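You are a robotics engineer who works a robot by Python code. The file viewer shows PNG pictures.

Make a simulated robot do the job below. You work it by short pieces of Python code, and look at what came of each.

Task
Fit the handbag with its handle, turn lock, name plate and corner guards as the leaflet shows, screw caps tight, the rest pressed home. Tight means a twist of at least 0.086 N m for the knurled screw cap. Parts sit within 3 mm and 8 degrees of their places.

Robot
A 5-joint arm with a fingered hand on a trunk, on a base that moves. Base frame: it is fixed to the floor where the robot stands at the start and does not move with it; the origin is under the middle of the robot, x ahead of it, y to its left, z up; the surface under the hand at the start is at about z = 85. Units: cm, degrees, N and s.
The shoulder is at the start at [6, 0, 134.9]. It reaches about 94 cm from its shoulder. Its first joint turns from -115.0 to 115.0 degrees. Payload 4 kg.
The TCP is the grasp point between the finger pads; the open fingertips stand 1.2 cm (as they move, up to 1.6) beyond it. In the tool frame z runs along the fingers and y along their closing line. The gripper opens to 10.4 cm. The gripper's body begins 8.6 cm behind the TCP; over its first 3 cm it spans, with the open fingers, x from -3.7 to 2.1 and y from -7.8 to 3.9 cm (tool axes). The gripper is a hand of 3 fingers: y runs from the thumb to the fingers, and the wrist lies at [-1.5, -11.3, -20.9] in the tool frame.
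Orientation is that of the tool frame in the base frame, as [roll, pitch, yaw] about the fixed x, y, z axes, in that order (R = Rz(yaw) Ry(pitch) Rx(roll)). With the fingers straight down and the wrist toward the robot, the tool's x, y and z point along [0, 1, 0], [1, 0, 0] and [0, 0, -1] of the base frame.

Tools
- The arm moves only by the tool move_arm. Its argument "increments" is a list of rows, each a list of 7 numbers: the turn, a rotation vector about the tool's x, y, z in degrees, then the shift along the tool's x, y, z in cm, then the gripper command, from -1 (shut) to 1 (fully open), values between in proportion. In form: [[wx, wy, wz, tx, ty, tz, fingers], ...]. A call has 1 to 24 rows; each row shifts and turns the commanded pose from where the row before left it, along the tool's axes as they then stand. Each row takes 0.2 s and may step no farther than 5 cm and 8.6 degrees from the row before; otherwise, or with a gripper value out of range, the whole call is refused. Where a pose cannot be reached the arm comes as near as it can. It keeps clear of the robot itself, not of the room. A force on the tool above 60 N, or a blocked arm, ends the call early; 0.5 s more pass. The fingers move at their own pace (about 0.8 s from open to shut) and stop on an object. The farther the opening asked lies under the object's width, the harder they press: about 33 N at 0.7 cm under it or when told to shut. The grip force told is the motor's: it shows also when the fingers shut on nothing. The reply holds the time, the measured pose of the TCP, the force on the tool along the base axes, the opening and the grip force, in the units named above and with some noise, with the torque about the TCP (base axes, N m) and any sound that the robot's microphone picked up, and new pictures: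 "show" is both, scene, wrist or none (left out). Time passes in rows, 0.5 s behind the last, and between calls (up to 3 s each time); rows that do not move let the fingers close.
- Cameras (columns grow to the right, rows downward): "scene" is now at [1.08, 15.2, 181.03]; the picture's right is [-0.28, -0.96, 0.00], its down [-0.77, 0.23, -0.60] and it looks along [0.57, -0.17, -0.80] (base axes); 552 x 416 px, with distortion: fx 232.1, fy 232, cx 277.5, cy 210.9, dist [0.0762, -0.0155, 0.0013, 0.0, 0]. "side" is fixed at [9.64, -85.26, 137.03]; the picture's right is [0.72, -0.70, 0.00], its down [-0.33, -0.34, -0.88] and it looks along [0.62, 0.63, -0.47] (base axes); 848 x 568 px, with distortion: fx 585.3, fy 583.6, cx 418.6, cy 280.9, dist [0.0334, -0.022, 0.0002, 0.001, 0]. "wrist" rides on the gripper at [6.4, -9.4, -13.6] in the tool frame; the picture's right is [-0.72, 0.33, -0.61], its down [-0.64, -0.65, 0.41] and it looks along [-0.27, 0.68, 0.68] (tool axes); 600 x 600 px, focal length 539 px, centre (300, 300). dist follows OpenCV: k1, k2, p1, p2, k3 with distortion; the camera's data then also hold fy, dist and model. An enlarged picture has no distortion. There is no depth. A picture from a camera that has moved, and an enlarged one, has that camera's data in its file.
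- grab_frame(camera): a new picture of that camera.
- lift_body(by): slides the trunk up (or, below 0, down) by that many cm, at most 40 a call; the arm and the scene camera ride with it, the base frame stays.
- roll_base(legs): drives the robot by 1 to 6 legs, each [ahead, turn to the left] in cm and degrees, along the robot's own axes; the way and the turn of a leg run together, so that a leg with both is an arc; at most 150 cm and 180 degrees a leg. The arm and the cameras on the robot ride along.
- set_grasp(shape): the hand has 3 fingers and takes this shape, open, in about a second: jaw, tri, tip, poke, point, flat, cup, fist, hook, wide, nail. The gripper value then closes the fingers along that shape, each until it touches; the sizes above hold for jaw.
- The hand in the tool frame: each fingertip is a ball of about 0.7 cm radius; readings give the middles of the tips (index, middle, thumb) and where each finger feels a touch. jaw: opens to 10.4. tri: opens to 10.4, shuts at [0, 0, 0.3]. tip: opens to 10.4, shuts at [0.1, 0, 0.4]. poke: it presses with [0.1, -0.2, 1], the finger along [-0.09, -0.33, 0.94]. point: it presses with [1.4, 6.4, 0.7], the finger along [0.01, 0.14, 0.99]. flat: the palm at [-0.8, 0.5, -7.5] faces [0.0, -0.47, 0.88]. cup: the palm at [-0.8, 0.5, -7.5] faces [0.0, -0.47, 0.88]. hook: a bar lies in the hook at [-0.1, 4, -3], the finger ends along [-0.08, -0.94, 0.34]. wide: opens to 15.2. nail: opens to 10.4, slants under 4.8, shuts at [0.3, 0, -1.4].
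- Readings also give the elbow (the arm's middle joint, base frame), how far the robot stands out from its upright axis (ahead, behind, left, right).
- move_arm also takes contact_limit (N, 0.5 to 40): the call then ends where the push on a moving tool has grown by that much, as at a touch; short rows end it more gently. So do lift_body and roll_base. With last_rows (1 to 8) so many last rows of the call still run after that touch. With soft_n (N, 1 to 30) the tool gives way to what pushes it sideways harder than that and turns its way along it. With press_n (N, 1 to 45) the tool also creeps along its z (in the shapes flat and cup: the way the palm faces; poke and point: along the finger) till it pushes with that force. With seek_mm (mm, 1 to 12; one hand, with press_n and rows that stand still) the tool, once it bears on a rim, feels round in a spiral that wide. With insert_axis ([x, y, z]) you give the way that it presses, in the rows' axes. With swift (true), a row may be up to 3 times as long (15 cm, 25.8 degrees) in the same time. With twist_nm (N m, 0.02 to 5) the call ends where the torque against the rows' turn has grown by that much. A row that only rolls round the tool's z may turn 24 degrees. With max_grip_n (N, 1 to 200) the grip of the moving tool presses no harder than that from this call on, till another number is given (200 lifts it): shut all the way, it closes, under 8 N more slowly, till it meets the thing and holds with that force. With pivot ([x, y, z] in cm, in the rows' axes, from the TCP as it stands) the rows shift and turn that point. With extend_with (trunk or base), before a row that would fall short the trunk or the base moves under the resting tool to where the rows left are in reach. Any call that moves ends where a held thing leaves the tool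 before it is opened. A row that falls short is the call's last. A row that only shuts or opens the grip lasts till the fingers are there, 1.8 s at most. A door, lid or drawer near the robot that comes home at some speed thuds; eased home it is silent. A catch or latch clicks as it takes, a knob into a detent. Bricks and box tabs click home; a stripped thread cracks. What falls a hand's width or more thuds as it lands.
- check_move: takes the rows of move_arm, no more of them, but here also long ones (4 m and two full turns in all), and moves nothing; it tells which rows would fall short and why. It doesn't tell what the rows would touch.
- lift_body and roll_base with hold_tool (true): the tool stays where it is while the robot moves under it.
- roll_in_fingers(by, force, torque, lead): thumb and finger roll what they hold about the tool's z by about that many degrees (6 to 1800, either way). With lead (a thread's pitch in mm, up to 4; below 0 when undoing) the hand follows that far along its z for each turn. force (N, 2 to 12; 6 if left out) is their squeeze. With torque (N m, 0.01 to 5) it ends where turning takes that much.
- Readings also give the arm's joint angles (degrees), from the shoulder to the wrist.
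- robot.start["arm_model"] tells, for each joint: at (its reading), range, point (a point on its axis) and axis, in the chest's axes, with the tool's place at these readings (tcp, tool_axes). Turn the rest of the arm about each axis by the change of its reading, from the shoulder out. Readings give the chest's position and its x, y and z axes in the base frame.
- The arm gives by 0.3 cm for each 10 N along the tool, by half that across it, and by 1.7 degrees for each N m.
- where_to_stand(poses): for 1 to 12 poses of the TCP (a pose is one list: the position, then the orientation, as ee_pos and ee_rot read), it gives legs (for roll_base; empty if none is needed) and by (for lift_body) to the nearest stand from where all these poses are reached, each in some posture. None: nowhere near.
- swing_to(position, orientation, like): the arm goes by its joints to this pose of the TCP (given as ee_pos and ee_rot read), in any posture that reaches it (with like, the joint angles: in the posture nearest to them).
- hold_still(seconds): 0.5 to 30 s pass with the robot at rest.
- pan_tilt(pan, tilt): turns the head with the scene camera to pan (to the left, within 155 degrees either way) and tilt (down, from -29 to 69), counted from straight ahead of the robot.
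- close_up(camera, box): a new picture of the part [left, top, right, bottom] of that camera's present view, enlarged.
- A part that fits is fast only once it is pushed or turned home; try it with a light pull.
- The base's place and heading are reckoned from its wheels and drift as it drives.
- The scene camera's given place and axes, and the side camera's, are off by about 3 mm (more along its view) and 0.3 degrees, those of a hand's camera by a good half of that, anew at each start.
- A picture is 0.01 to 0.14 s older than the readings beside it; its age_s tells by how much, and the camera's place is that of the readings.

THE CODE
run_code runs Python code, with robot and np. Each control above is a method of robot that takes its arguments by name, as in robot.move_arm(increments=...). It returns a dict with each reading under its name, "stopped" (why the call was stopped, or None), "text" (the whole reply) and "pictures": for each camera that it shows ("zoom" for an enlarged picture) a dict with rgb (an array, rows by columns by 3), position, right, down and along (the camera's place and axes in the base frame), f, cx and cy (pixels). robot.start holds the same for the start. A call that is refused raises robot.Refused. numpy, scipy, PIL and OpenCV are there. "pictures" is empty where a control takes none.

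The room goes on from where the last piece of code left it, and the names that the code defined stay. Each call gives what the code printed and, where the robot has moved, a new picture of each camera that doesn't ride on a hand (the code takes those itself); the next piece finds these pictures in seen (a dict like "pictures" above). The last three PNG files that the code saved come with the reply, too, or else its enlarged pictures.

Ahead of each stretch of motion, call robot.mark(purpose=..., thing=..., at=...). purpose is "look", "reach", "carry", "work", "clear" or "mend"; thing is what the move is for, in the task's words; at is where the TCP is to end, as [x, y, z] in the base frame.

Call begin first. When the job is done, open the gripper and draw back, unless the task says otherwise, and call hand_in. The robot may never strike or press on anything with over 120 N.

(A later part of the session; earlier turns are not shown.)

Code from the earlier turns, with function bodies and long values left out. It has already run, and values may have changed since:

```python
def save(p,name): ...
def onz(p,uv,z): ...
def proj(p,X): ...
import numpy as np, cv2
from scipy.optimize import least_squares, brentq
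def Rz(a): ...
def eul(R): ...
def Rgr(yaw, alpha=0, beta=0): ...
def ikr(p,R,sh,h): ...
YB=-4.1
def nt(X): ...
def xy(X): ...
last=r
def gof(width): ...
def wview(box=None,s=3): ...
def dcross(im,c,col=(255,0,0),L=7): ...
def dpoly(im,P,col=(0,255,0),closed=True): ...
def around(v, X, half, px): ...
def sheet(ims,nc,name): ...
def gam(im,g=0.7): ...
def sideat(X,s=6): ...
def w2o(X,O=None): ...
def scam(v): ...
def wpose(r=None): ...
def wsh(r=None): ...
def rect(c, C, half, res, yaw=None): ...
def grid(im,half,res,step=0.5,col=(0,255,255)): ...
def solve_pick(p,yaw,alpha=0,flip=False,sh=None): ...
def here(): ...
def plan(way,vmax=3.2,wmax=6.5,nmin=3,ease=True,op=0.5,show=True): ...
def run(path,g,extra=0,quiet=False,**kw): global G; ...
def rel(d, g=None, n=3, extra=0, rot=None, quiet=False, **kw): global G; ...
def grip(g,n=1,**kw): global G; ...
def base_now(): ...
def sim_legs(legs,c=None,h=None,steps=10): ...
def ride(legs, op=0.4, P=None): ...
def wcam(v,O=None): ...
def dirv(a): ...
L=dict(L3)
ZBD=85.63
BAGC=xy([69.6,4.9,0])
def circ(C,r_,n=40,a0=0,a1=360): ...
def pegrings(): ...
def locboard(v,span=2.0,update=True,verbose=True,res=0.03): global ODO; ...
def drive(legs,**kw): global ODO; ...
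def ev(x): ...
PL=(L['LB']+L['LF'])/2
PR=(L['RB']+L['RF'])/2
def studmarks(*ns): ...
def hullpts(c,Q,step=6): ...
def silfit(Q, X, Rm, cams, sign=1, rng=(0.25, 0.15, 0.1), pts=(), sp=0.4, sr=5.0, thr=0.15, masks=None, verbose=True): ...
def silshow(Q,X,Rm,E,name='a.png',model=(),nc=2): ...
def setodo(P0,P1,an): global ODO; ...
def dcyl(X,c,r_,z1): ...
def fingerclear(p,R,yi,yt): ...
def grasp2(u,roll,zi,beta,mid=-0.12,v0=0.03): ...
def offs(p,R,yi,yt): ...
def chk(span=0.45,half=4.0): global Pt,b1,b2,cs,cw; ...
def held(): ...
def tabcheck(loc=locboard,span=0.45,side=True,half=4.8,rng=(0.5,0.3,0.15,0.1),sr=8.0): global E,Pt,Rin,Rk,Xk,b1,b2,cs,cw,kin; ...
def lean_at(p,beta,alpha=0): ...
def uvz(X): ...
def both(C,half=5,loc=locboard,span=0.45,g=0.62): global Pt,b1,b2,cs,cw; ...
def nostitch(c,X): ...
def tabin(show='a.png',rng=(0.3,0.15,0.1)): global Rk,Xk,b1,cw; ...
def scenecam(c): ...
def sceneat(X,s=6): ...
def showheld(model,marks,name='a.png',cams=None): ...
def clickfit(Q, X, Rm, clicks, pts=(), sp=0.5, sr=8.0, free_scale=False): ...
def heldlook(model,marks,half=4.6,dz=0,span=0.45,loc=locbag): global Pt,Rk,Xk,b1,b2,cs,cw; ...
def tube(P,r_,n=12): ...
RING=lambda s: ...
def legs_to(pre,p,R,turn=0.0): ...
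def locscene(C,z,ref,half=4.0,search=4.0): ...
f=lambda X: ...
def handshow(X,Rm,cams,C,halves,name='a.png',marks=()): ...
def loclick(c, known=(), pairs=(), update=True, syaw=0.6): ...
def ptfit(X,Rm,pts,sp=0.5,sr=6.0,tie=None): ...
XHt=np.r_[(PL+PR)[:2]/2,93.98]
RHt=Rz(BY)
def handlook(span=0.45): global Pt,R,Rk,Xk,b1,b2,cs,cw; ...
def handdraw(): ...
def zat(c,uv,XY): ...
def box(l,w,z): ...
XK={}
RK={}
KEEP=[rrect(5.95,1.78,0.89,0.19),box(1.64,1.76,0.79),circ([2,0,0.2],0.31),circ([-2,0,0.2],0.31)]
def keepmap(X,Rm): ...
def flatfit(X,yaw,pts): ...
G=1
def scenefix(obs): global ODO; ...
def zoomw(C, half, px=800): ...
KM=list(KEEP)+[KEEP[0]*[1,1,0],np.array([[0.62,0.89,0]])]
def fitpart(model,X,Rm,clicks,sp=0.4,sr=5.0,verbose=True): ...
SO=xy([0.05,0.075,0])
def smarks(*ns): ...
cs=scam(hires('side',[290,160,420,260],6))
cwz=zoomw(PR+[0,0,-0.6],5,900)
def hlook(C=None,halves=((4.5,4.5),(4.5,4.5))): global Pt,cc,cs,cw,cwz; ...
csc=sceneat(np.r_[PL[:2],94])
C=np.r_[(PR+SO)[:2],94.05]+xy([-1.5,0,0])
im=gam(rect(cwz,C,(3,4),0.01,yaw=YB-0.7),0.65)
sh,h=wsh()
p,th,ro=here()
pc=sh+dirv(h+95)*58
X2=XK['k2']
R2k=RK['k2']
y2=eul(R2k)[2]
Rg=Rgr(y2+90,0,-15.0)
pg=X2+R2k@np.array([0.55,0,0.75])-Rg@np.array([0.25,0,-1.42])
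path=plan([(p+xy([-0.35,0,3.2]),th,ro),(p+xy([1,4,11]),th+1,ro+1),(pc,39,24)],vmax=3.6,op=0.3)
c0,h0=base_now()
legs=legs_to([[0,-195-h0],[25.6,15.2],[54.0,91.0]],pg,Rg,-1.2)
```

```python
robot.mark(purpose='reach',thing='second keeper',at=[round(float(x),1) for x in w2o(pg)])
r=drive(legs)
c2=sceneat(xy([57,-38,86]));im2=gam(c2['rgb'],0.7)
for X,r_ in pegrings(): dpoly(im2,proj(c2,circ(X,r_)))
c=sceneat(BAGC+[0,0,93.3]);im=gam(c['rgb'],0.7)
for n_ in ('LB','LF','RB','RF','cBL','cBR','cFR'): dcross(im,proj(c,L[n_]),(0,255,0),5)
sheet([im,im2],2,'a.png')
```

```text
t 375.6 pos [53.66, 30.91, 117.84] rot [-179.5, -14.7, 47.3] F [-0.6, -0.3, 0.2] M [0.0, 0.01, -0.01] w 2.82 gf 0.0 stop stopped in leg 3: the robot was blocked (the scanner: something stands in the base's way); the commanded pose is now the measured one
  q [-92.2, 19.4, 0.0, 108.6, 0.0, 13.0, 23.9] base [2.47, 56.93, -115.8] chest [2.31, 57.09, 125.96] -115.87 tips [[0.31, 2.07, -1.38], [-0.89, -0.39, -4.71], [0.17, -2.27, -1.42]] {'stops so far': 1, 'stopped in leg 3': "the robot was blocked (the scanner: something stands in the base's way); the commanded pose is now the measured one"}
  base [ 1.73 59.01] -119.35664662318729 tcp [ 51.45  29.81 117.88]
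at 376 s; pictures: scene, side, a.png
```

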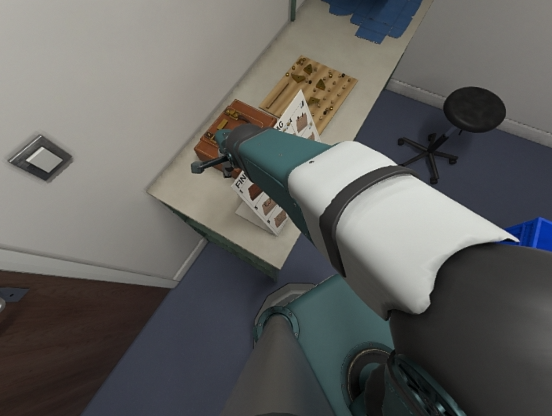

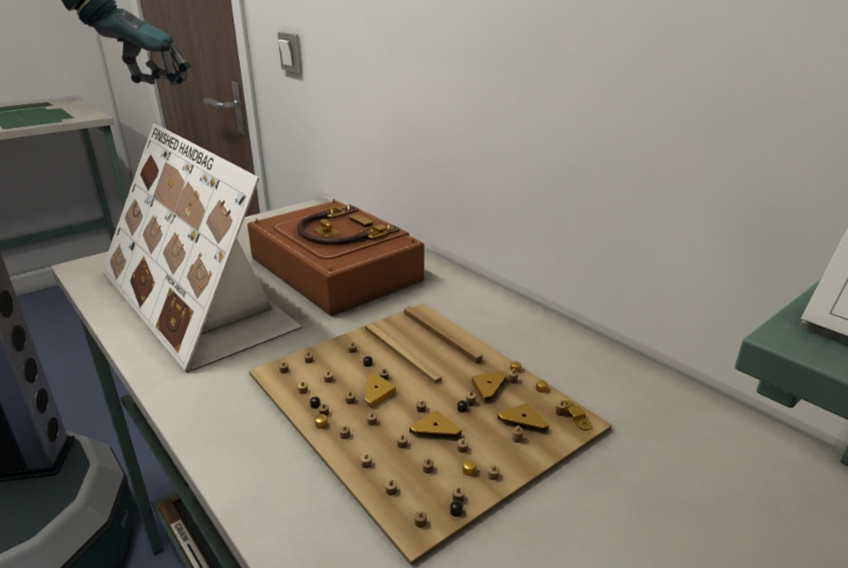

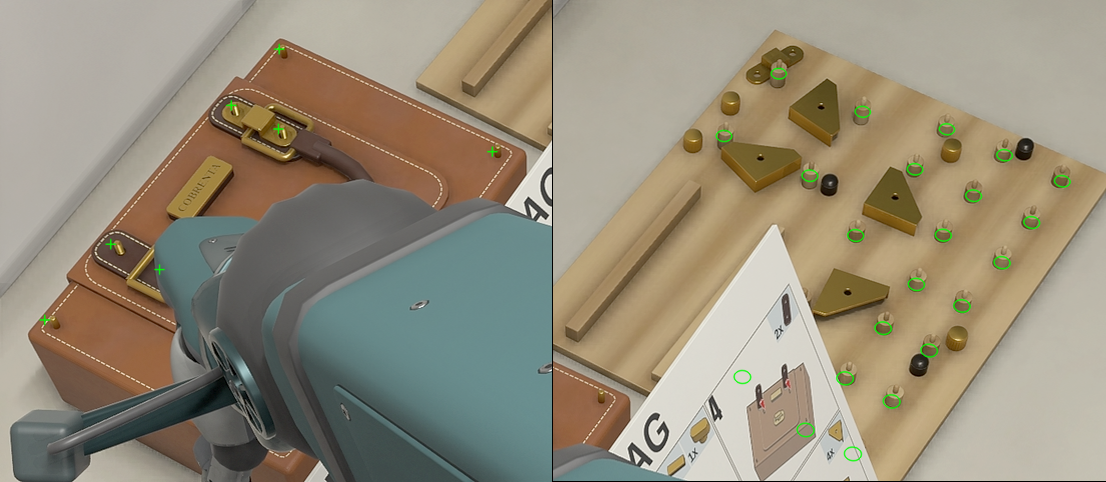

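```python
c0,h0=base_now()
def f(x): 
    c,h=sim_legs([[5,0],[28,x[0]-h0],[x[1],-90-x[0]]])[-1];return c-[-2.3,-47.2]
s=least_squares(f,[-84,75]);legs=[[5,0],[28,s.x[0]-h0],[s.x[1],-90-s.x[0]]]
ride(legs,0.3);P=np.array([c for c,h in sim_legs(legs,steps=20)]);print('leg clearance',(np.linalg.norm(P-[29.2,41.9],axis=1)-28.6).min().round(1),(np.linalg.norm(P-[29.2,41.9],axis=1)-28.6)[::5].round(1))
r=drive(legs)
c2=sceneat(xy([57,-38,86]));im2=gam(c2['rgb'],0.7)
for X,r_ in pegrings(): dpoly(im2,proj(c2,circ(X,r_)))
save(im2,'a.png')
```

```text
legs [[5.0, 0.0], [28.0, 35.4], [75.0, -6.1]] end base [ -2.3 -47.2] -90.0 tcp [ 55.35 -48.26 117.88] clear {'fore': 23.3, 'upper': 46.9, 'hand': 11.2, 'cam': 19.6, 'tip': 4.7, 'fing': 8.3}
leg clearance 3.7 [ 3.8  3.7  3.7  3.8  3.9  4.9  6.2  7.8  9.6 18.5 32.4 48.6 65.9]
t 382.0 pos [61.65, -45.15, 117.82] rot [-179.5, -14.7, 76.8] F [0.8, 0.2, 0.7] M [-0.03, 0.01, -0.01] w 2.82 gf 0.1 stop None
  q [-92.2, 19.5, 0.0, 108.6, 0.0, 13.0, 23.9] base [3.54, -47.79, -86.3] chest [3.92, -47.76, 125.99] -86.48 tips [[0.31, 2.07, -1.38], [-0.89, -0.39, -4.71], [0.17, -2.27, -1.42]] {'stops so far': 1}
  base [ -3.16 -48.37] -89.5569135238228 tcp [ 54.56 -48.88 117.83]
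at 382 s; pictures: scene, side, a.png
```

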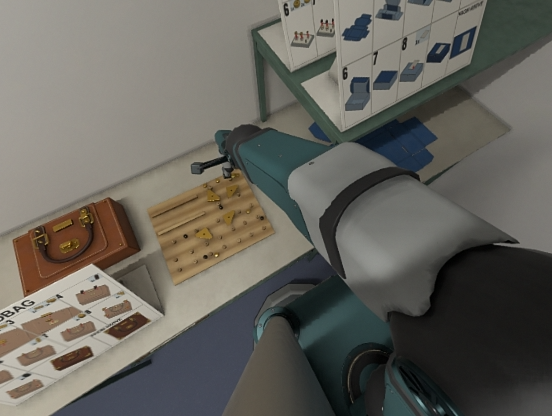

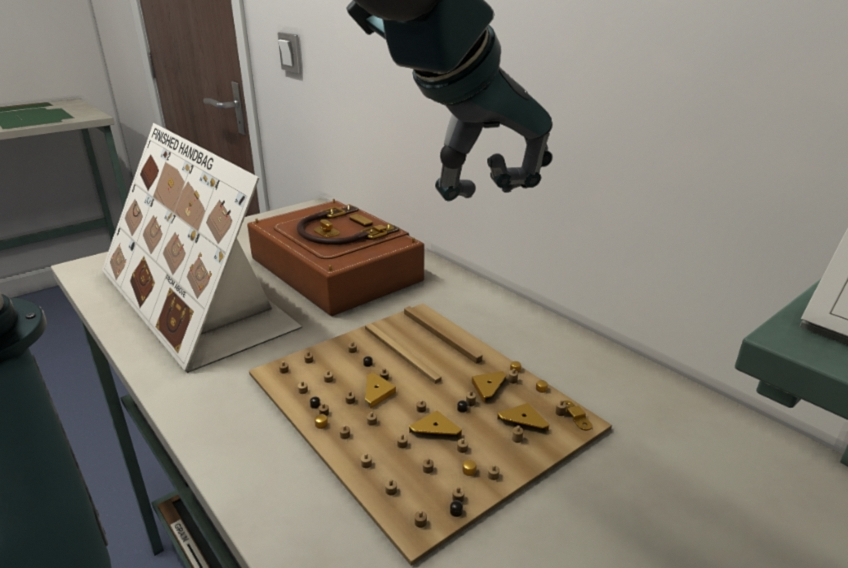

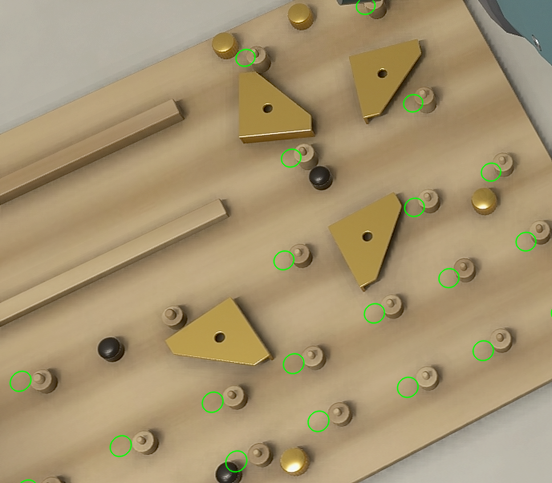

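```python
def pegobs(c2,pairs):
    RR=[X for X,r_ in pegrings()];UV=proj(c2,np.array(RR));return [(c2,RR[np.argmin(np.linalg.norm(UV-g,axis=1))],a) for g,a in pairs]
scenefix(pegobs(c2,[((246,58),(260,56)),((491,172),(504,162)),((120,446),(145,440)),((483,351),(500,339)),((20,381),(43,379))]))
sh,h=wsh()
R,th,ro,b=solve_pick(pg,y2+90,0);pg=X2+R2k@np.array([0.55,0,0.75])-R@np.array([0.25,0,-1.42]);R,th,ro,b=solve_pick(pg,y2+90,0);print(th,ro,b,ikr(pg,R,sh,h)['D'])
path=plan([(pg+xy([-1.5,0,9]),th,ro),(pg+[0,0,3.2],th,ro)],vmax=3.6,op=0.3)
r=run(path,gof(2.6),extra=1)
v=wview();cw,Pt=locboard(v,1.0);cs=scam(sideat(X2+[0,0,1]));Xk,Rk=X2,R2k
b1=zoomw(X2+[0,0,1],5);b2=around(cs,X2+[0,0,1],(5,5),800);showheld(KEEP,[circ(X,r_) for X,r_ in pegrings()])
```

```text
res [0.26, 0.11, 0.14, 0.16, 0.1] an -1.16
(array([ -3.13, -46.03]), np.float64(-90.71963838192423))
39.276164308097684 22.86204188758386 -14.237742455489627 63.84677764995117
rows 11 clear {'fore': 39.6, 'upper': 45.9, 'hand': 39.8, 'cam': 35.0, 'tip': 37.6, 'fing': 37.9} qmin [-92.  22.  64.   3.  23.  47.] qmax [-88.2  73.7 107.   12.4  23.8  62.9]
t 384.5 pos [77.17, -48.88, 88.21] rot [-179.9, -14.1, 73.8] F [-0.2, 0.0, -1.2] M [-0.01, -0.02, -0.04] w 2.6 gf 0.1 stop None
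  q [-88.3, 73.7, 0.0, 64.2, 0.0, 3.0, 22.7] base [3.53, -47.79, -86.3] chest [3.91, -47.93, 125.87] -86.5 tips [[0.23, 1.96, -1.42], [-0.89, -0.39, -4.71], [0.18, -2.14, -1.53]] {"joints allow a turn about the tool's z of": [0.0, 0.0], 'stops so far': 1}
  nt [ 69.8  -52.56  88.14] err [-0.12 -0.14 -0.01] rot err [-0.08  0.17  0.15]
locboard failed 1 [-0.19  0.6   0.  ]
at 385 s; pictures: scene, side, a.png
```

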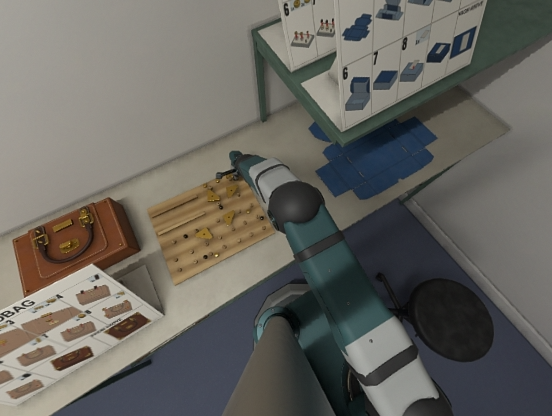

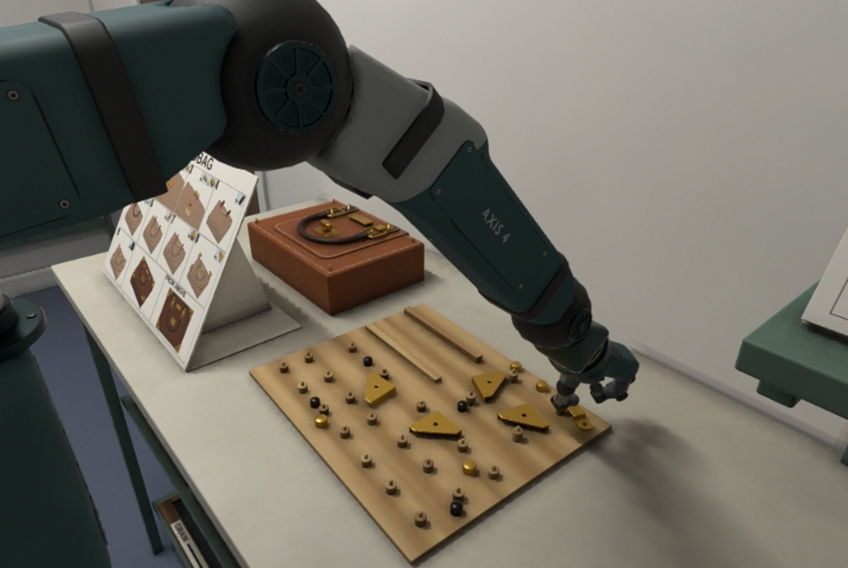

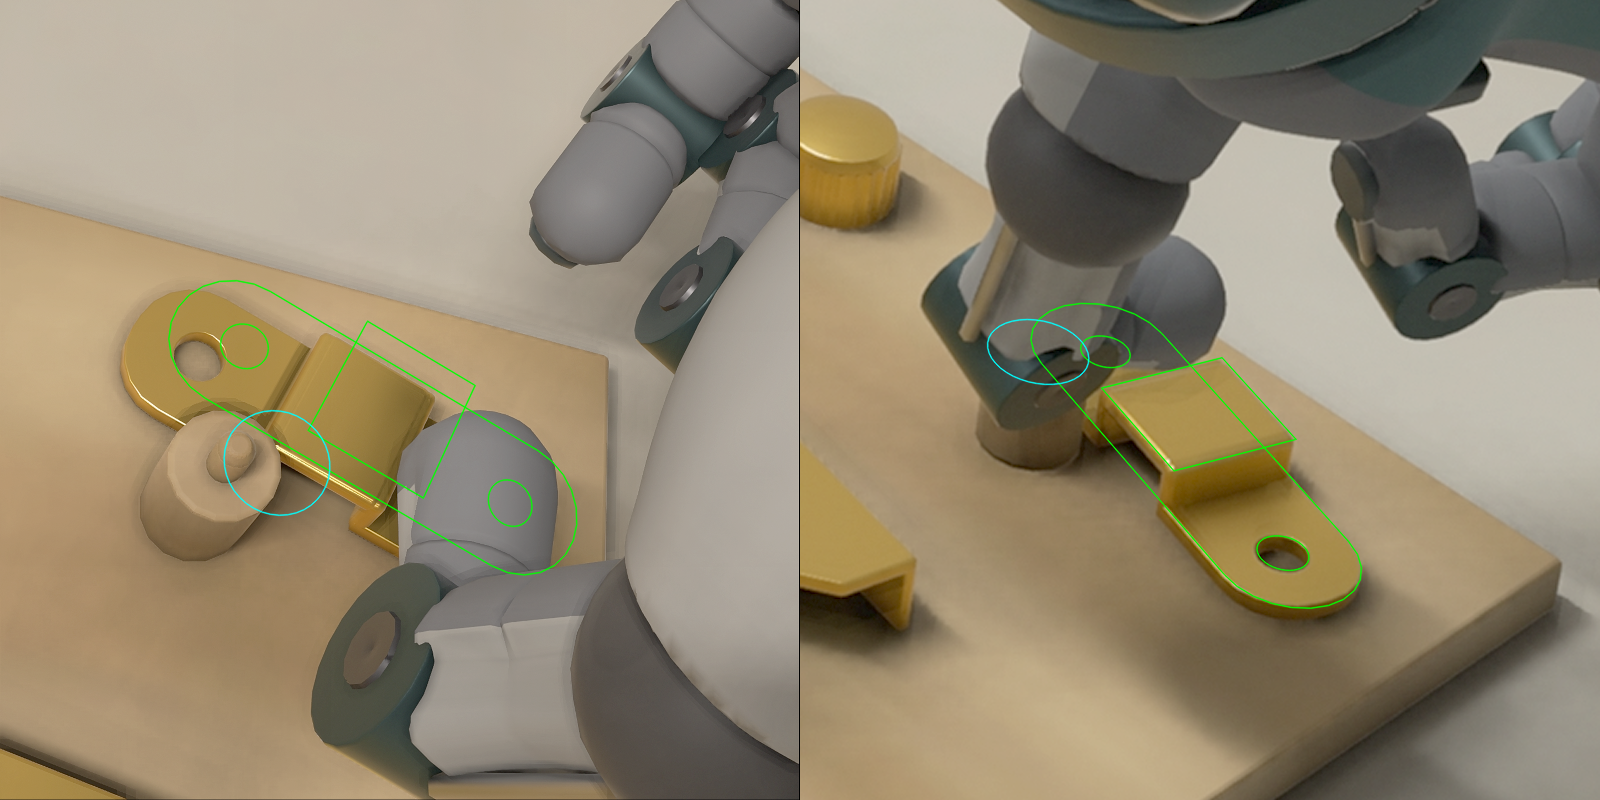

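```python
kp=lambda q:X2+R2k@np.array(q,float)
pegX=min((X for X,r_ in pegrings()),key=lambda X:np.linalg.norm(X-X2))
fix,Pt=loclick(b1,known=[(kp((-2,0,0.2)),(199,356)),(kp((-0.82,0.89,0.79)),(323,333)),(kp((0.82,0.89,0.79)),(437,397)),(kp((0.82,-0.89,0.79)),(379,508)),(pegX,(224,463))],syaw=0.4)
b1=fix(b1);cw=fix(cw)
E=[R2k.T@(onz(b1,uv,ZBD)-X2) for uv in [(0,197),(300,273),(608,355),(606,555)]];print(np.round(E,2),[nt(onz(b1,uv,ZBD)).round(2) for uv in [(0,197),(608,355),(606,555)]])
print(nt(wpose()[0]),[(R2k.T@(Pt+wpose()[1]@np.array(f)-X2)).round(2) for f in last['fingertips']],R2k.T@(pegX-X2))
showheld(KEEP,[circ(X,r_) for X,r_ in pegrings()])
```

```text
loclick shift [ 0.26 -0.55  0.  ] rot [ 0.  -0.   0.1] res [-0.   -0.01  0.02 -0.05 -0.03 -0.03 -0.01  0.04  0.03  0.13]
[[-5.2   0.6   0.  ]
 [-1.44  1.92  0.  ]
 [ 2.99  3.42  0.  ]
 [ 3.96  0.61  0.  ]] [array([ 72.46, -47.35,  85.63]), array([ 72.23, -56.  ,  85.63]), array([ 69.26, -55.93,  85.63])]
[ 70.06 -53.11  88.14] [array([1.15, 2.34, 3.94]), array([3.05, 0.  , 6.86]), array([ 1.25, -1.76,  4.04])] [-1.01 -1.77  1.47]
at 385 s; pictures: a.png
```

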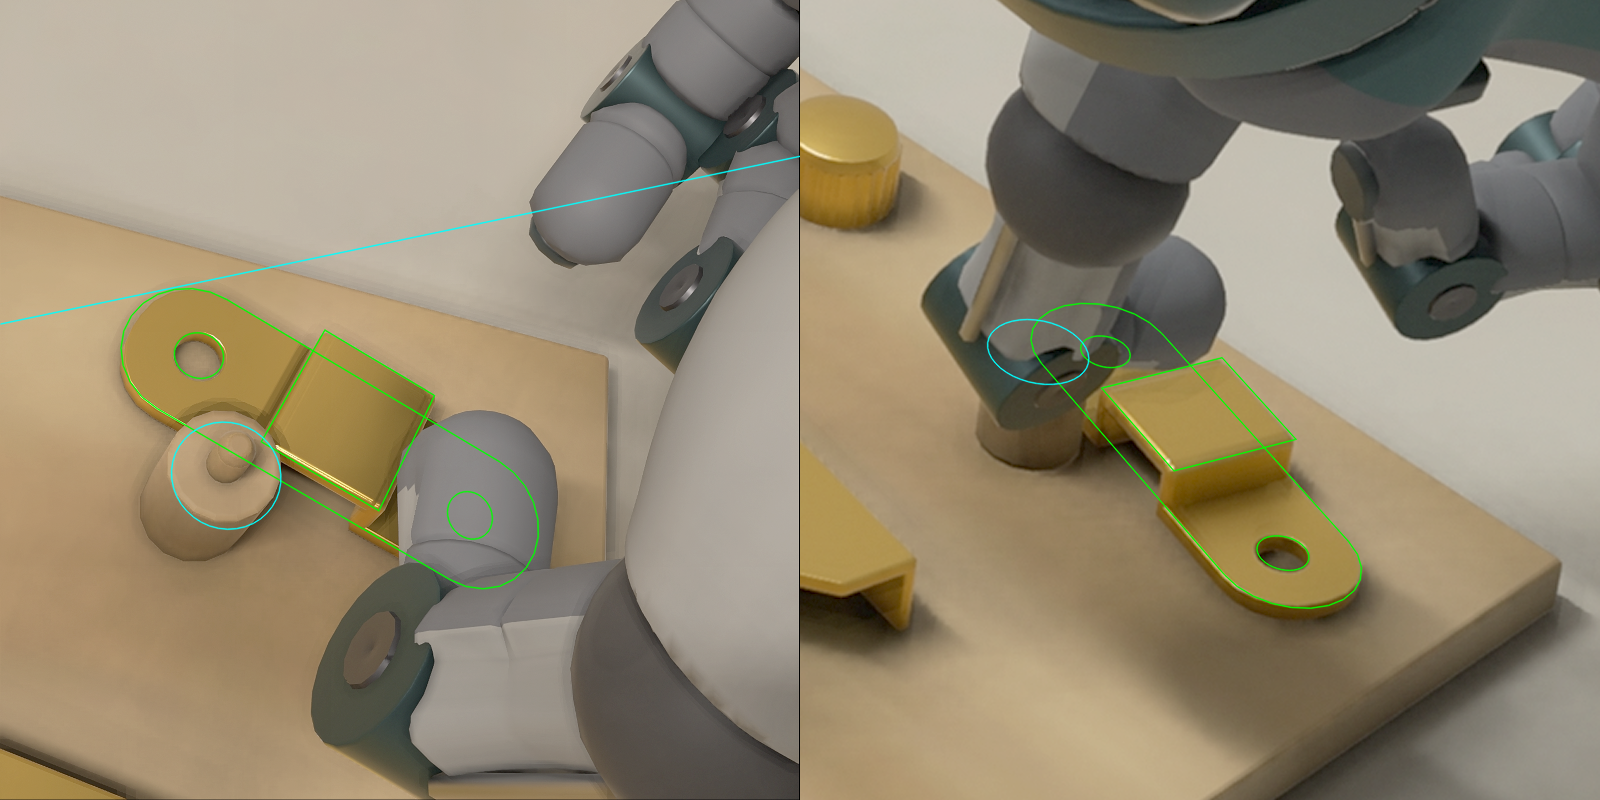

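```python
p,R=wpose();mid=Pt+R@(np.array(last['fingertips'][0])+last['fingertips'][2])/2;k=R2k.T@(mid-X2)
d=R2k@np.array([0.58-k[0],-k[1],0]);q=p+d;_,th,ro=here()
path=plan([(np.r_[q[:2],87.2],th,ro),(np.r_[q[:2],85.3],th,ro)],vmax=0.8,op=0.3,show=False)
r=run(path,G,extra=1,contact_limit=1.5)
v=wview();cw=wcam(v);Pt=wpose()[0];cs=scam(sideat(X2+[0,0,1]))
b1=zoomw(X2+[0,0,0.7],4);b2=around(cs,X2+[0,0,0.7],(4,4),800);showheld(KEEP,[circ(pegX,0.62)])
print([(R2k.T@(Pt+wpose()[1]@np.array(f)-X2)).round(2) for f in last['fingertips']])
```

```text
t 386.2 pos [77.3, -48.17, 85.17] rot [-179.9, -14.3, 74.0] F [0.8, -0.2, -0.2] M [-0.03, -0.01, 0.0] w 2.6 gf 0.1 stop None
  q [-88.7, 78.2, 0.0, 60.2, 0.0, 2.4, 23.1] base [3.53, -47.79, -86.3] chest [3.91, -47.94, 125.87] -86.5 tips [[0.23, 1.96, -1.42], [-0.89, -0.39, -4.71], [0.18, -2.14, -1.53]] {"joints allow a turn about the tool's z of": [0.0, 0.0], 'stops so far': 1}
  nt [ 70.26 -52.5   85.19] err [ 0.24 -0.08 -0.11] rot err [ 0.21 -0.11 -0.4 ]
[array([0.52, 2.3 , 0.99]), array([ 2.44, -0.03,  3.9 ]), array([ 0.62, -1.8 ,  1.09])]
at 386 s; pictures: scene, side, a.png
```

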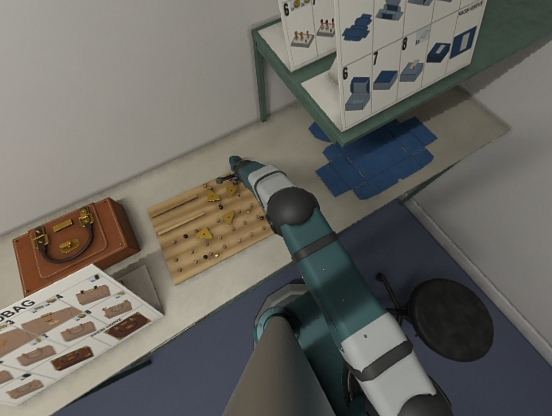

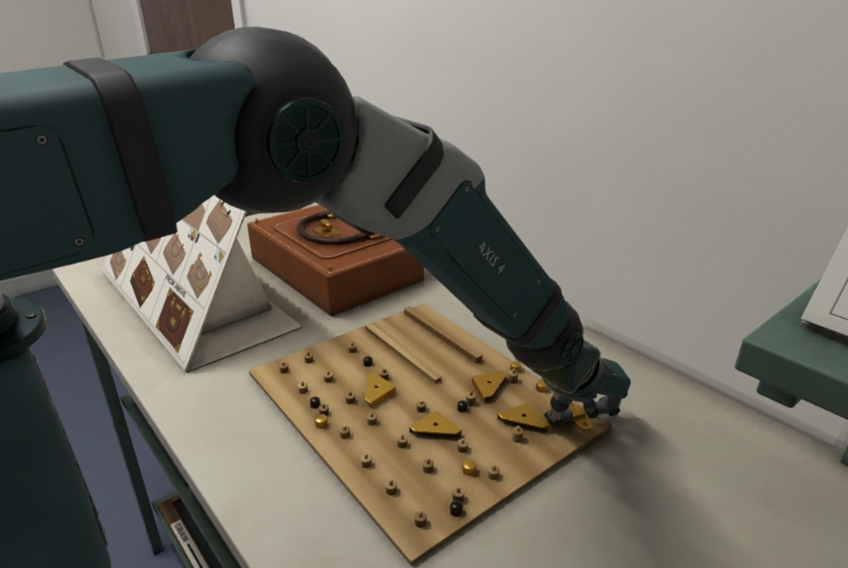

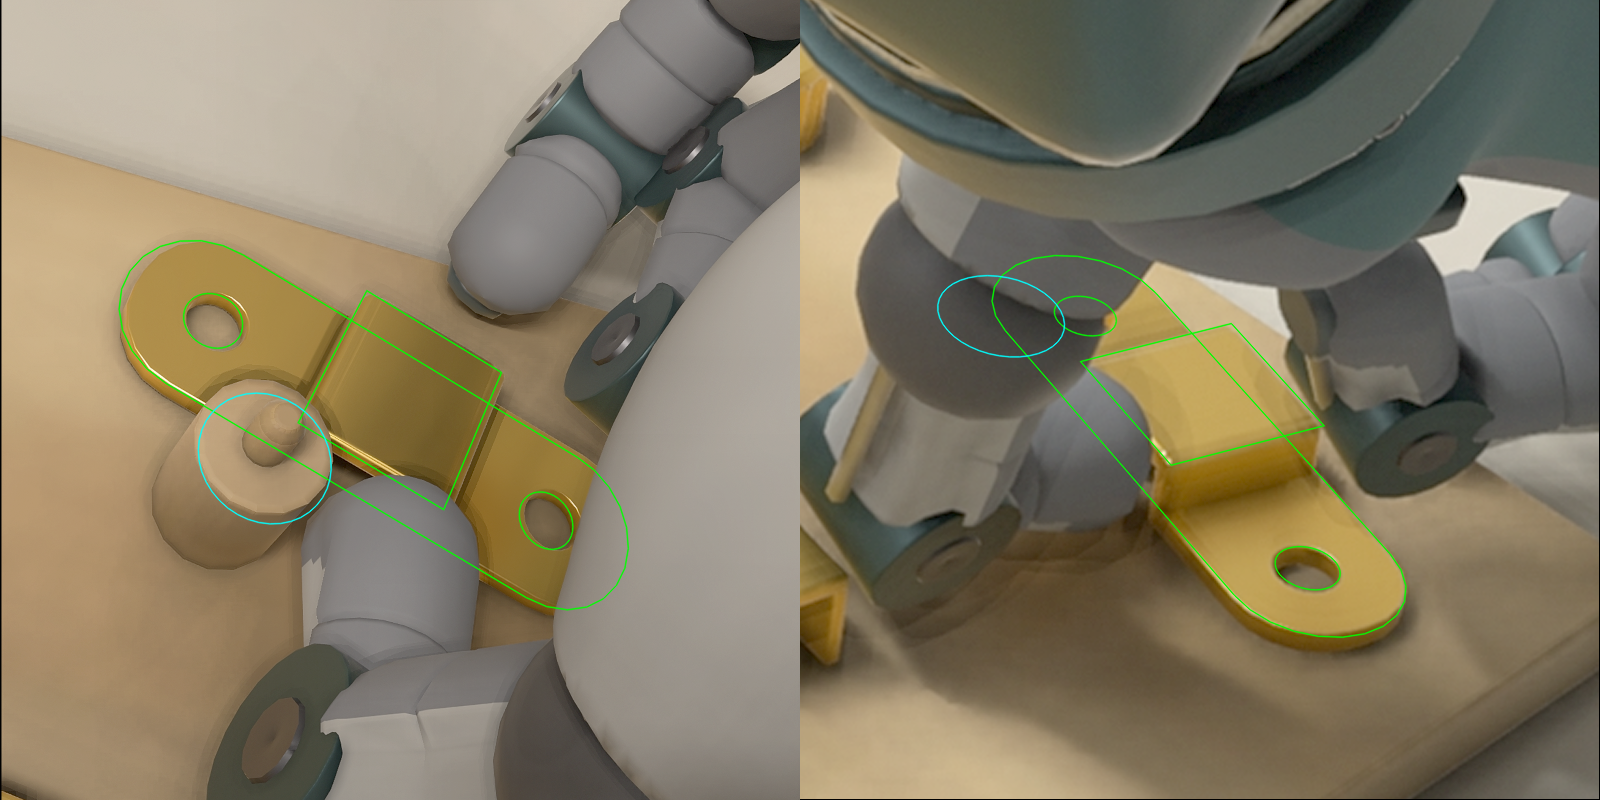

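```python
ex=nt(R2k[:,0]);ey=nt(R2k[:,1])
r=rel(-0.2*ey+[0,0,-0.45],n=3,contact_limit=1.2,quiet=True)
r=grip(-1,2,max_grip_n=4);held()
robot.mark(purpose='work',thing='second keeper (slide it clear of the peg)',at=[round(float(x),1) for x in w2o(wpose()[0]+R2k[:,0]*0.75)])
r=rel(0.75*ex+[0,0,0.05],n=3,extra=1,contact_limit=4,quiet=True);held()
v=wview();cw=wcam(v);Pt=wpose()[0];cs=scam(sideat(X2+[0,0,1]));Xk=X2+R2k[:,0]*0.75
b1=zoomw(X2+[0,0,0.7],4);b2=around(cs,X2+[0,0,0.7],(4,4),800);showheld(KEEP,[circ(pegX,0.62)])
print([(R2k.T@(Pt+wpose()[1]@np.array(f)-Xk)).round(2) for f in last['fingertips']])
```

```text
nt [ 70.15 -52.49  85.08] stop stopped in row 3: the force on the tool changed by as much as was aske
t 388.2 pos [77.13, -48.19, 85.08] rot [-179.9, -14.4, 74.0] F [0.2, 0.1, 0.7] M [-0.01, 0.01, 0.01] w 1.53 gf 4.2 stop None
  q [-88.7, 78.3, 0.0, 60.2, 0.0, 2.2, 23.1] base [3.53, -47.79, -86.3] chest [3.9, -47.93, 125.87] -86.5 tips [[0.26, 1.4, -1.4], [-0.89, -0.39, -4.71], [0.19, -1.72, -1.46]] {'mean force': [-0.11, -0.09, 1.01], 'touch': [[0.3, 0.76, -1.44], None, [0.03, -1.47, -1.23]], "joints allow a turn about the tool's z of": [0.0, 0.0], 'stops so far': 1}
touch [[0.3, 0.76, -1.44], None, [0.03, -1.47, -1.23]] tips [[0.26, 1.4, -1.4], [-0.89, -0.39, -4.71], [0.19, -1.72, -1.46]] w 1.53
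  nt [ 69.91 -53.09  85.26] stop None
touch [[0.26, 0.83, -1.27], None, [0.22, -0.97, -1.33]] tips [[0.26, 1.29, -1.34], [-0.87, -0.4, -5.34], [0.24, -1.64, -1.48]] w 1.32
[array([0.39, 1.51, 0.99]), array([ 2.47, -0.17,  4.59]), array([ 0.46, -1.42,  1.12])]
at 389 s; pictures: scene, side, a.png
```

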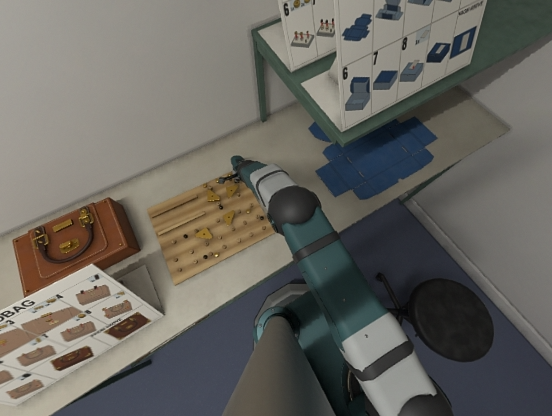

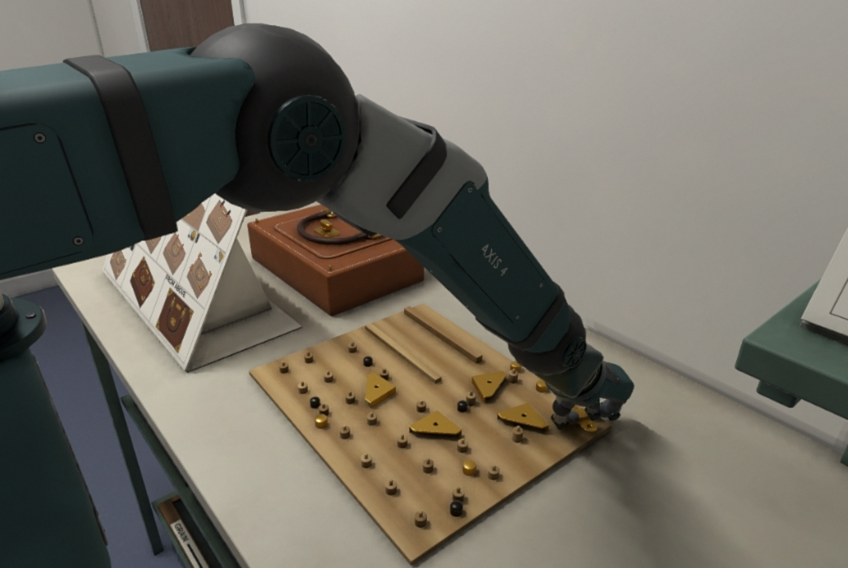

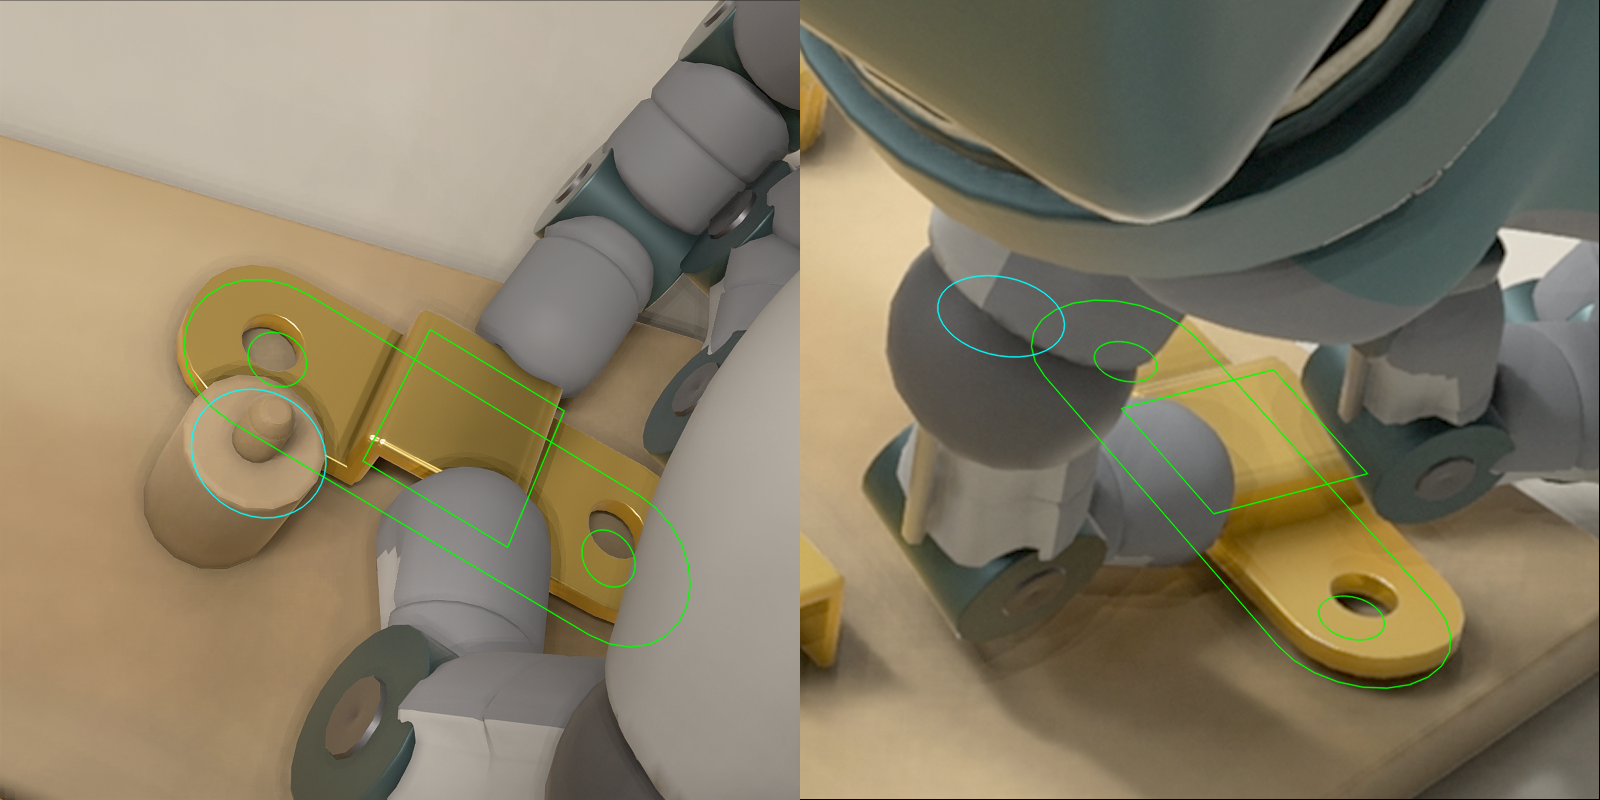

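```python
robot.mark(purpose='reach',thing='second keeper',at=[round(float(x),1) for x in w2o(wpose()[0]-R2k[:,0]*0.55)])
r=rel([0,0,-0.1],g=gof(2.5),n=1,extra=1,quiet=True)
r=rel(-0.55*ex,n=2,extra=0,quiet=True)
v=wview();cw=wcam(v);Pt=wpose()[0];cs=scam(sideat(X2+[0,0,1]))
b1=zoomw(X2+[0,0,0.7],4);b2=around(cs,X2+[0,0,0.7],(4,4),800);showheld(KEEP,[circ(pegX,0.62)]);held()
print([(R2k.T@(Pt+wpose()[1]@np.array(f)-Xk)).round(2) for f in last['fingertips']])
```

```text
nt [ 69.91 -53.08  85.2 ] stop None
  nt [ 70.03 -52.56  85.23] stop None
touch None tips [[0.26, 1.99, -1.3], [-0.84, -0.45, -4.82], [0.21, -2.13, -1.47]] w 2.51
[array([-0.16,  2.14,  0.93]), array([ 1.79, -0.29,  4.07]), array([-0.04, -1.98,  1.08])]
at 391 s; pictures: scene, side, a.png
```

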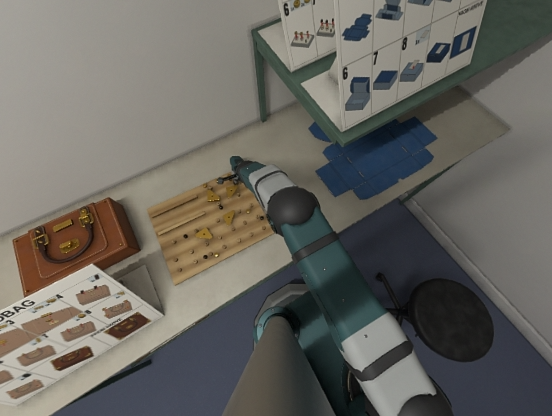

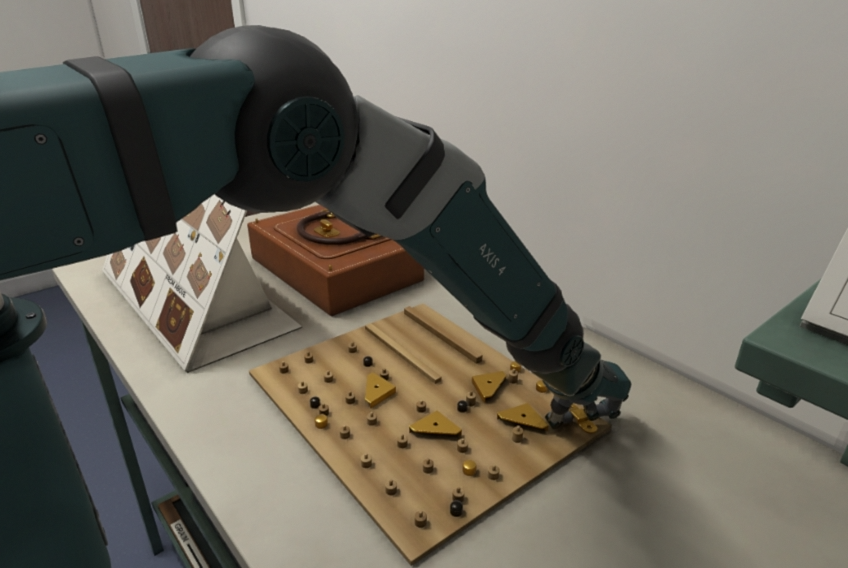

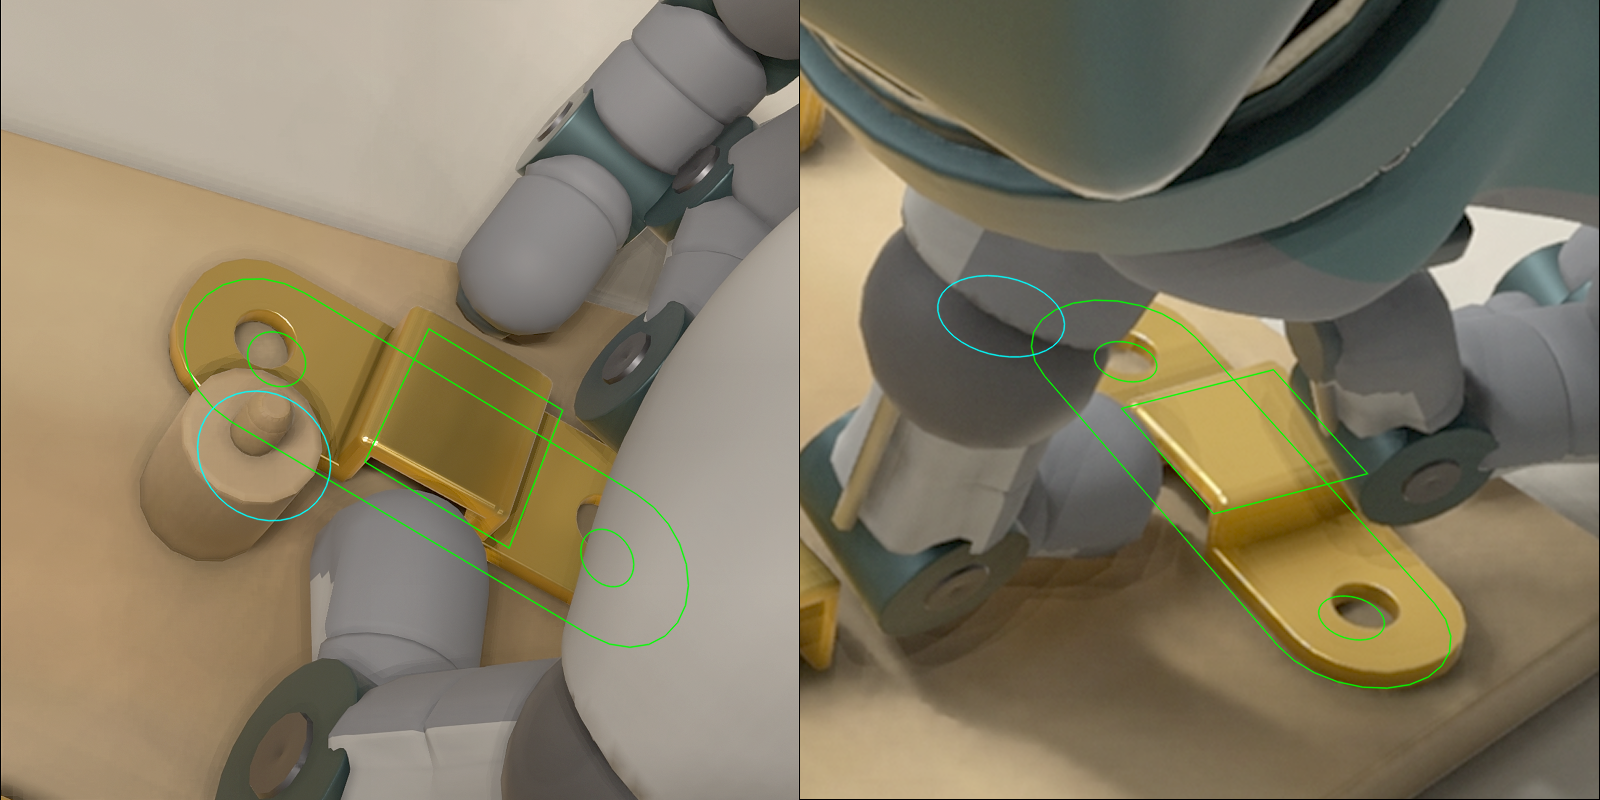

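```python
r=rel([0,0,-0.3],n=2,contact_limit=1.5,quiet=True)
r=grip(-1,2,max_grip_n=5,press_n=3);held()
robot.mark(purpose='carry',thing='second keeper',at=[round(float(x),1) for x in w2o(np.r_[PL[:2],93.6])])
r=rel(0.15*ey+0.15*ex+[0,0,2.6],n=5,extra=1);held()
v=wview();cw=wcam(v);Pt=wpose()[0];Rw=wpose()[1]
Xk=Pt+Rw@np.array([0.27,-0.12,-1.42])-[0,0,0.78];Rk=Rz(y2+2);cs=scam(sideat(Xk))
b1=zoomw(Xk+[0,0,0.3],3.4);b2=around(cs,Xk+[0,0,0.3],(3.4,3.4),800);showheld(KM[:5],[])
```

```text
nt [ 70.13 -52.6   85.13] stop stopped in row 2: the force on the tool changed by as much as was aske
t 393.4 pos [77.1, -48.33, 85.02] rot [179.9, -14.4, 74.0] F [-1.2, -1.0, 2.7] M [-0.02, -0.06, 0.01] w 1.36 gf 5.2 stop None
  q [-88.7, 78.2, 0.0, 60.8, 0.0, 1.7, 23.0] base [3.53, -47.79, -86.3] chest [3.86, -47.93, 125.87] -86.5 tips [[0.32, 1.32, -1.47], [-0.87, -0.37, -5.34], [0.4, -1.5, -1.69]] {'mean force': [-0.46, -0.04, 2.99], 'touch': [[0.09, 1.06, -1.17], None, [0.23, -1.01, -1.45]], "joints allow a turn about the tool's z of": [0.0, 0.0], 'stops so far': 1}
touch [[0.09, 1.06, -1.17], None, [0.23, -1.01, -1.45]] tips [[0.32, 1.32, -1.47], [-0.87, -0.37, -5.34], [0.4, -1.5, -1.69]] w 1.36
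t 394.9 pos [77.31, -48.52, 87.64] rot [179.9, -14.2, 73.9] F [0.4, 0.6, 0.3] M [-0.01, 0.03, -0.02] w 1.21 gf 3.1 stop None
  q [-88.5, 74.6, 0.0, 63.4, 0.0, 2.8, 22.9] base [3.53, -47.79, -86.3] chest [3.9, -47.93, 125.87] -86.5 tips [[0.26, 1.36, -1.35], [-0.87, -0.37, -5.34], [0.29, -1.6, -1.48]] {'touch': [[0.37, 0.83, -1.32], None, [0.23, -1.02, -1.49]], "joints allow a turn about the tool's z of": [0.0, 0.0], 'stops so far': 1}
  nt [ 70.19 -52.8   87.58] stop None
touch [[0.37, 0.83, -1.32], None, [0.23, -1.02, -1.49]] tips [[0.26, 1.36, -1.35], [-0.87, -0.37, -5.34], [0.29, -1.6, -1.48]] w 1.21
at 395 s; pictures: scene, side, a.png
```

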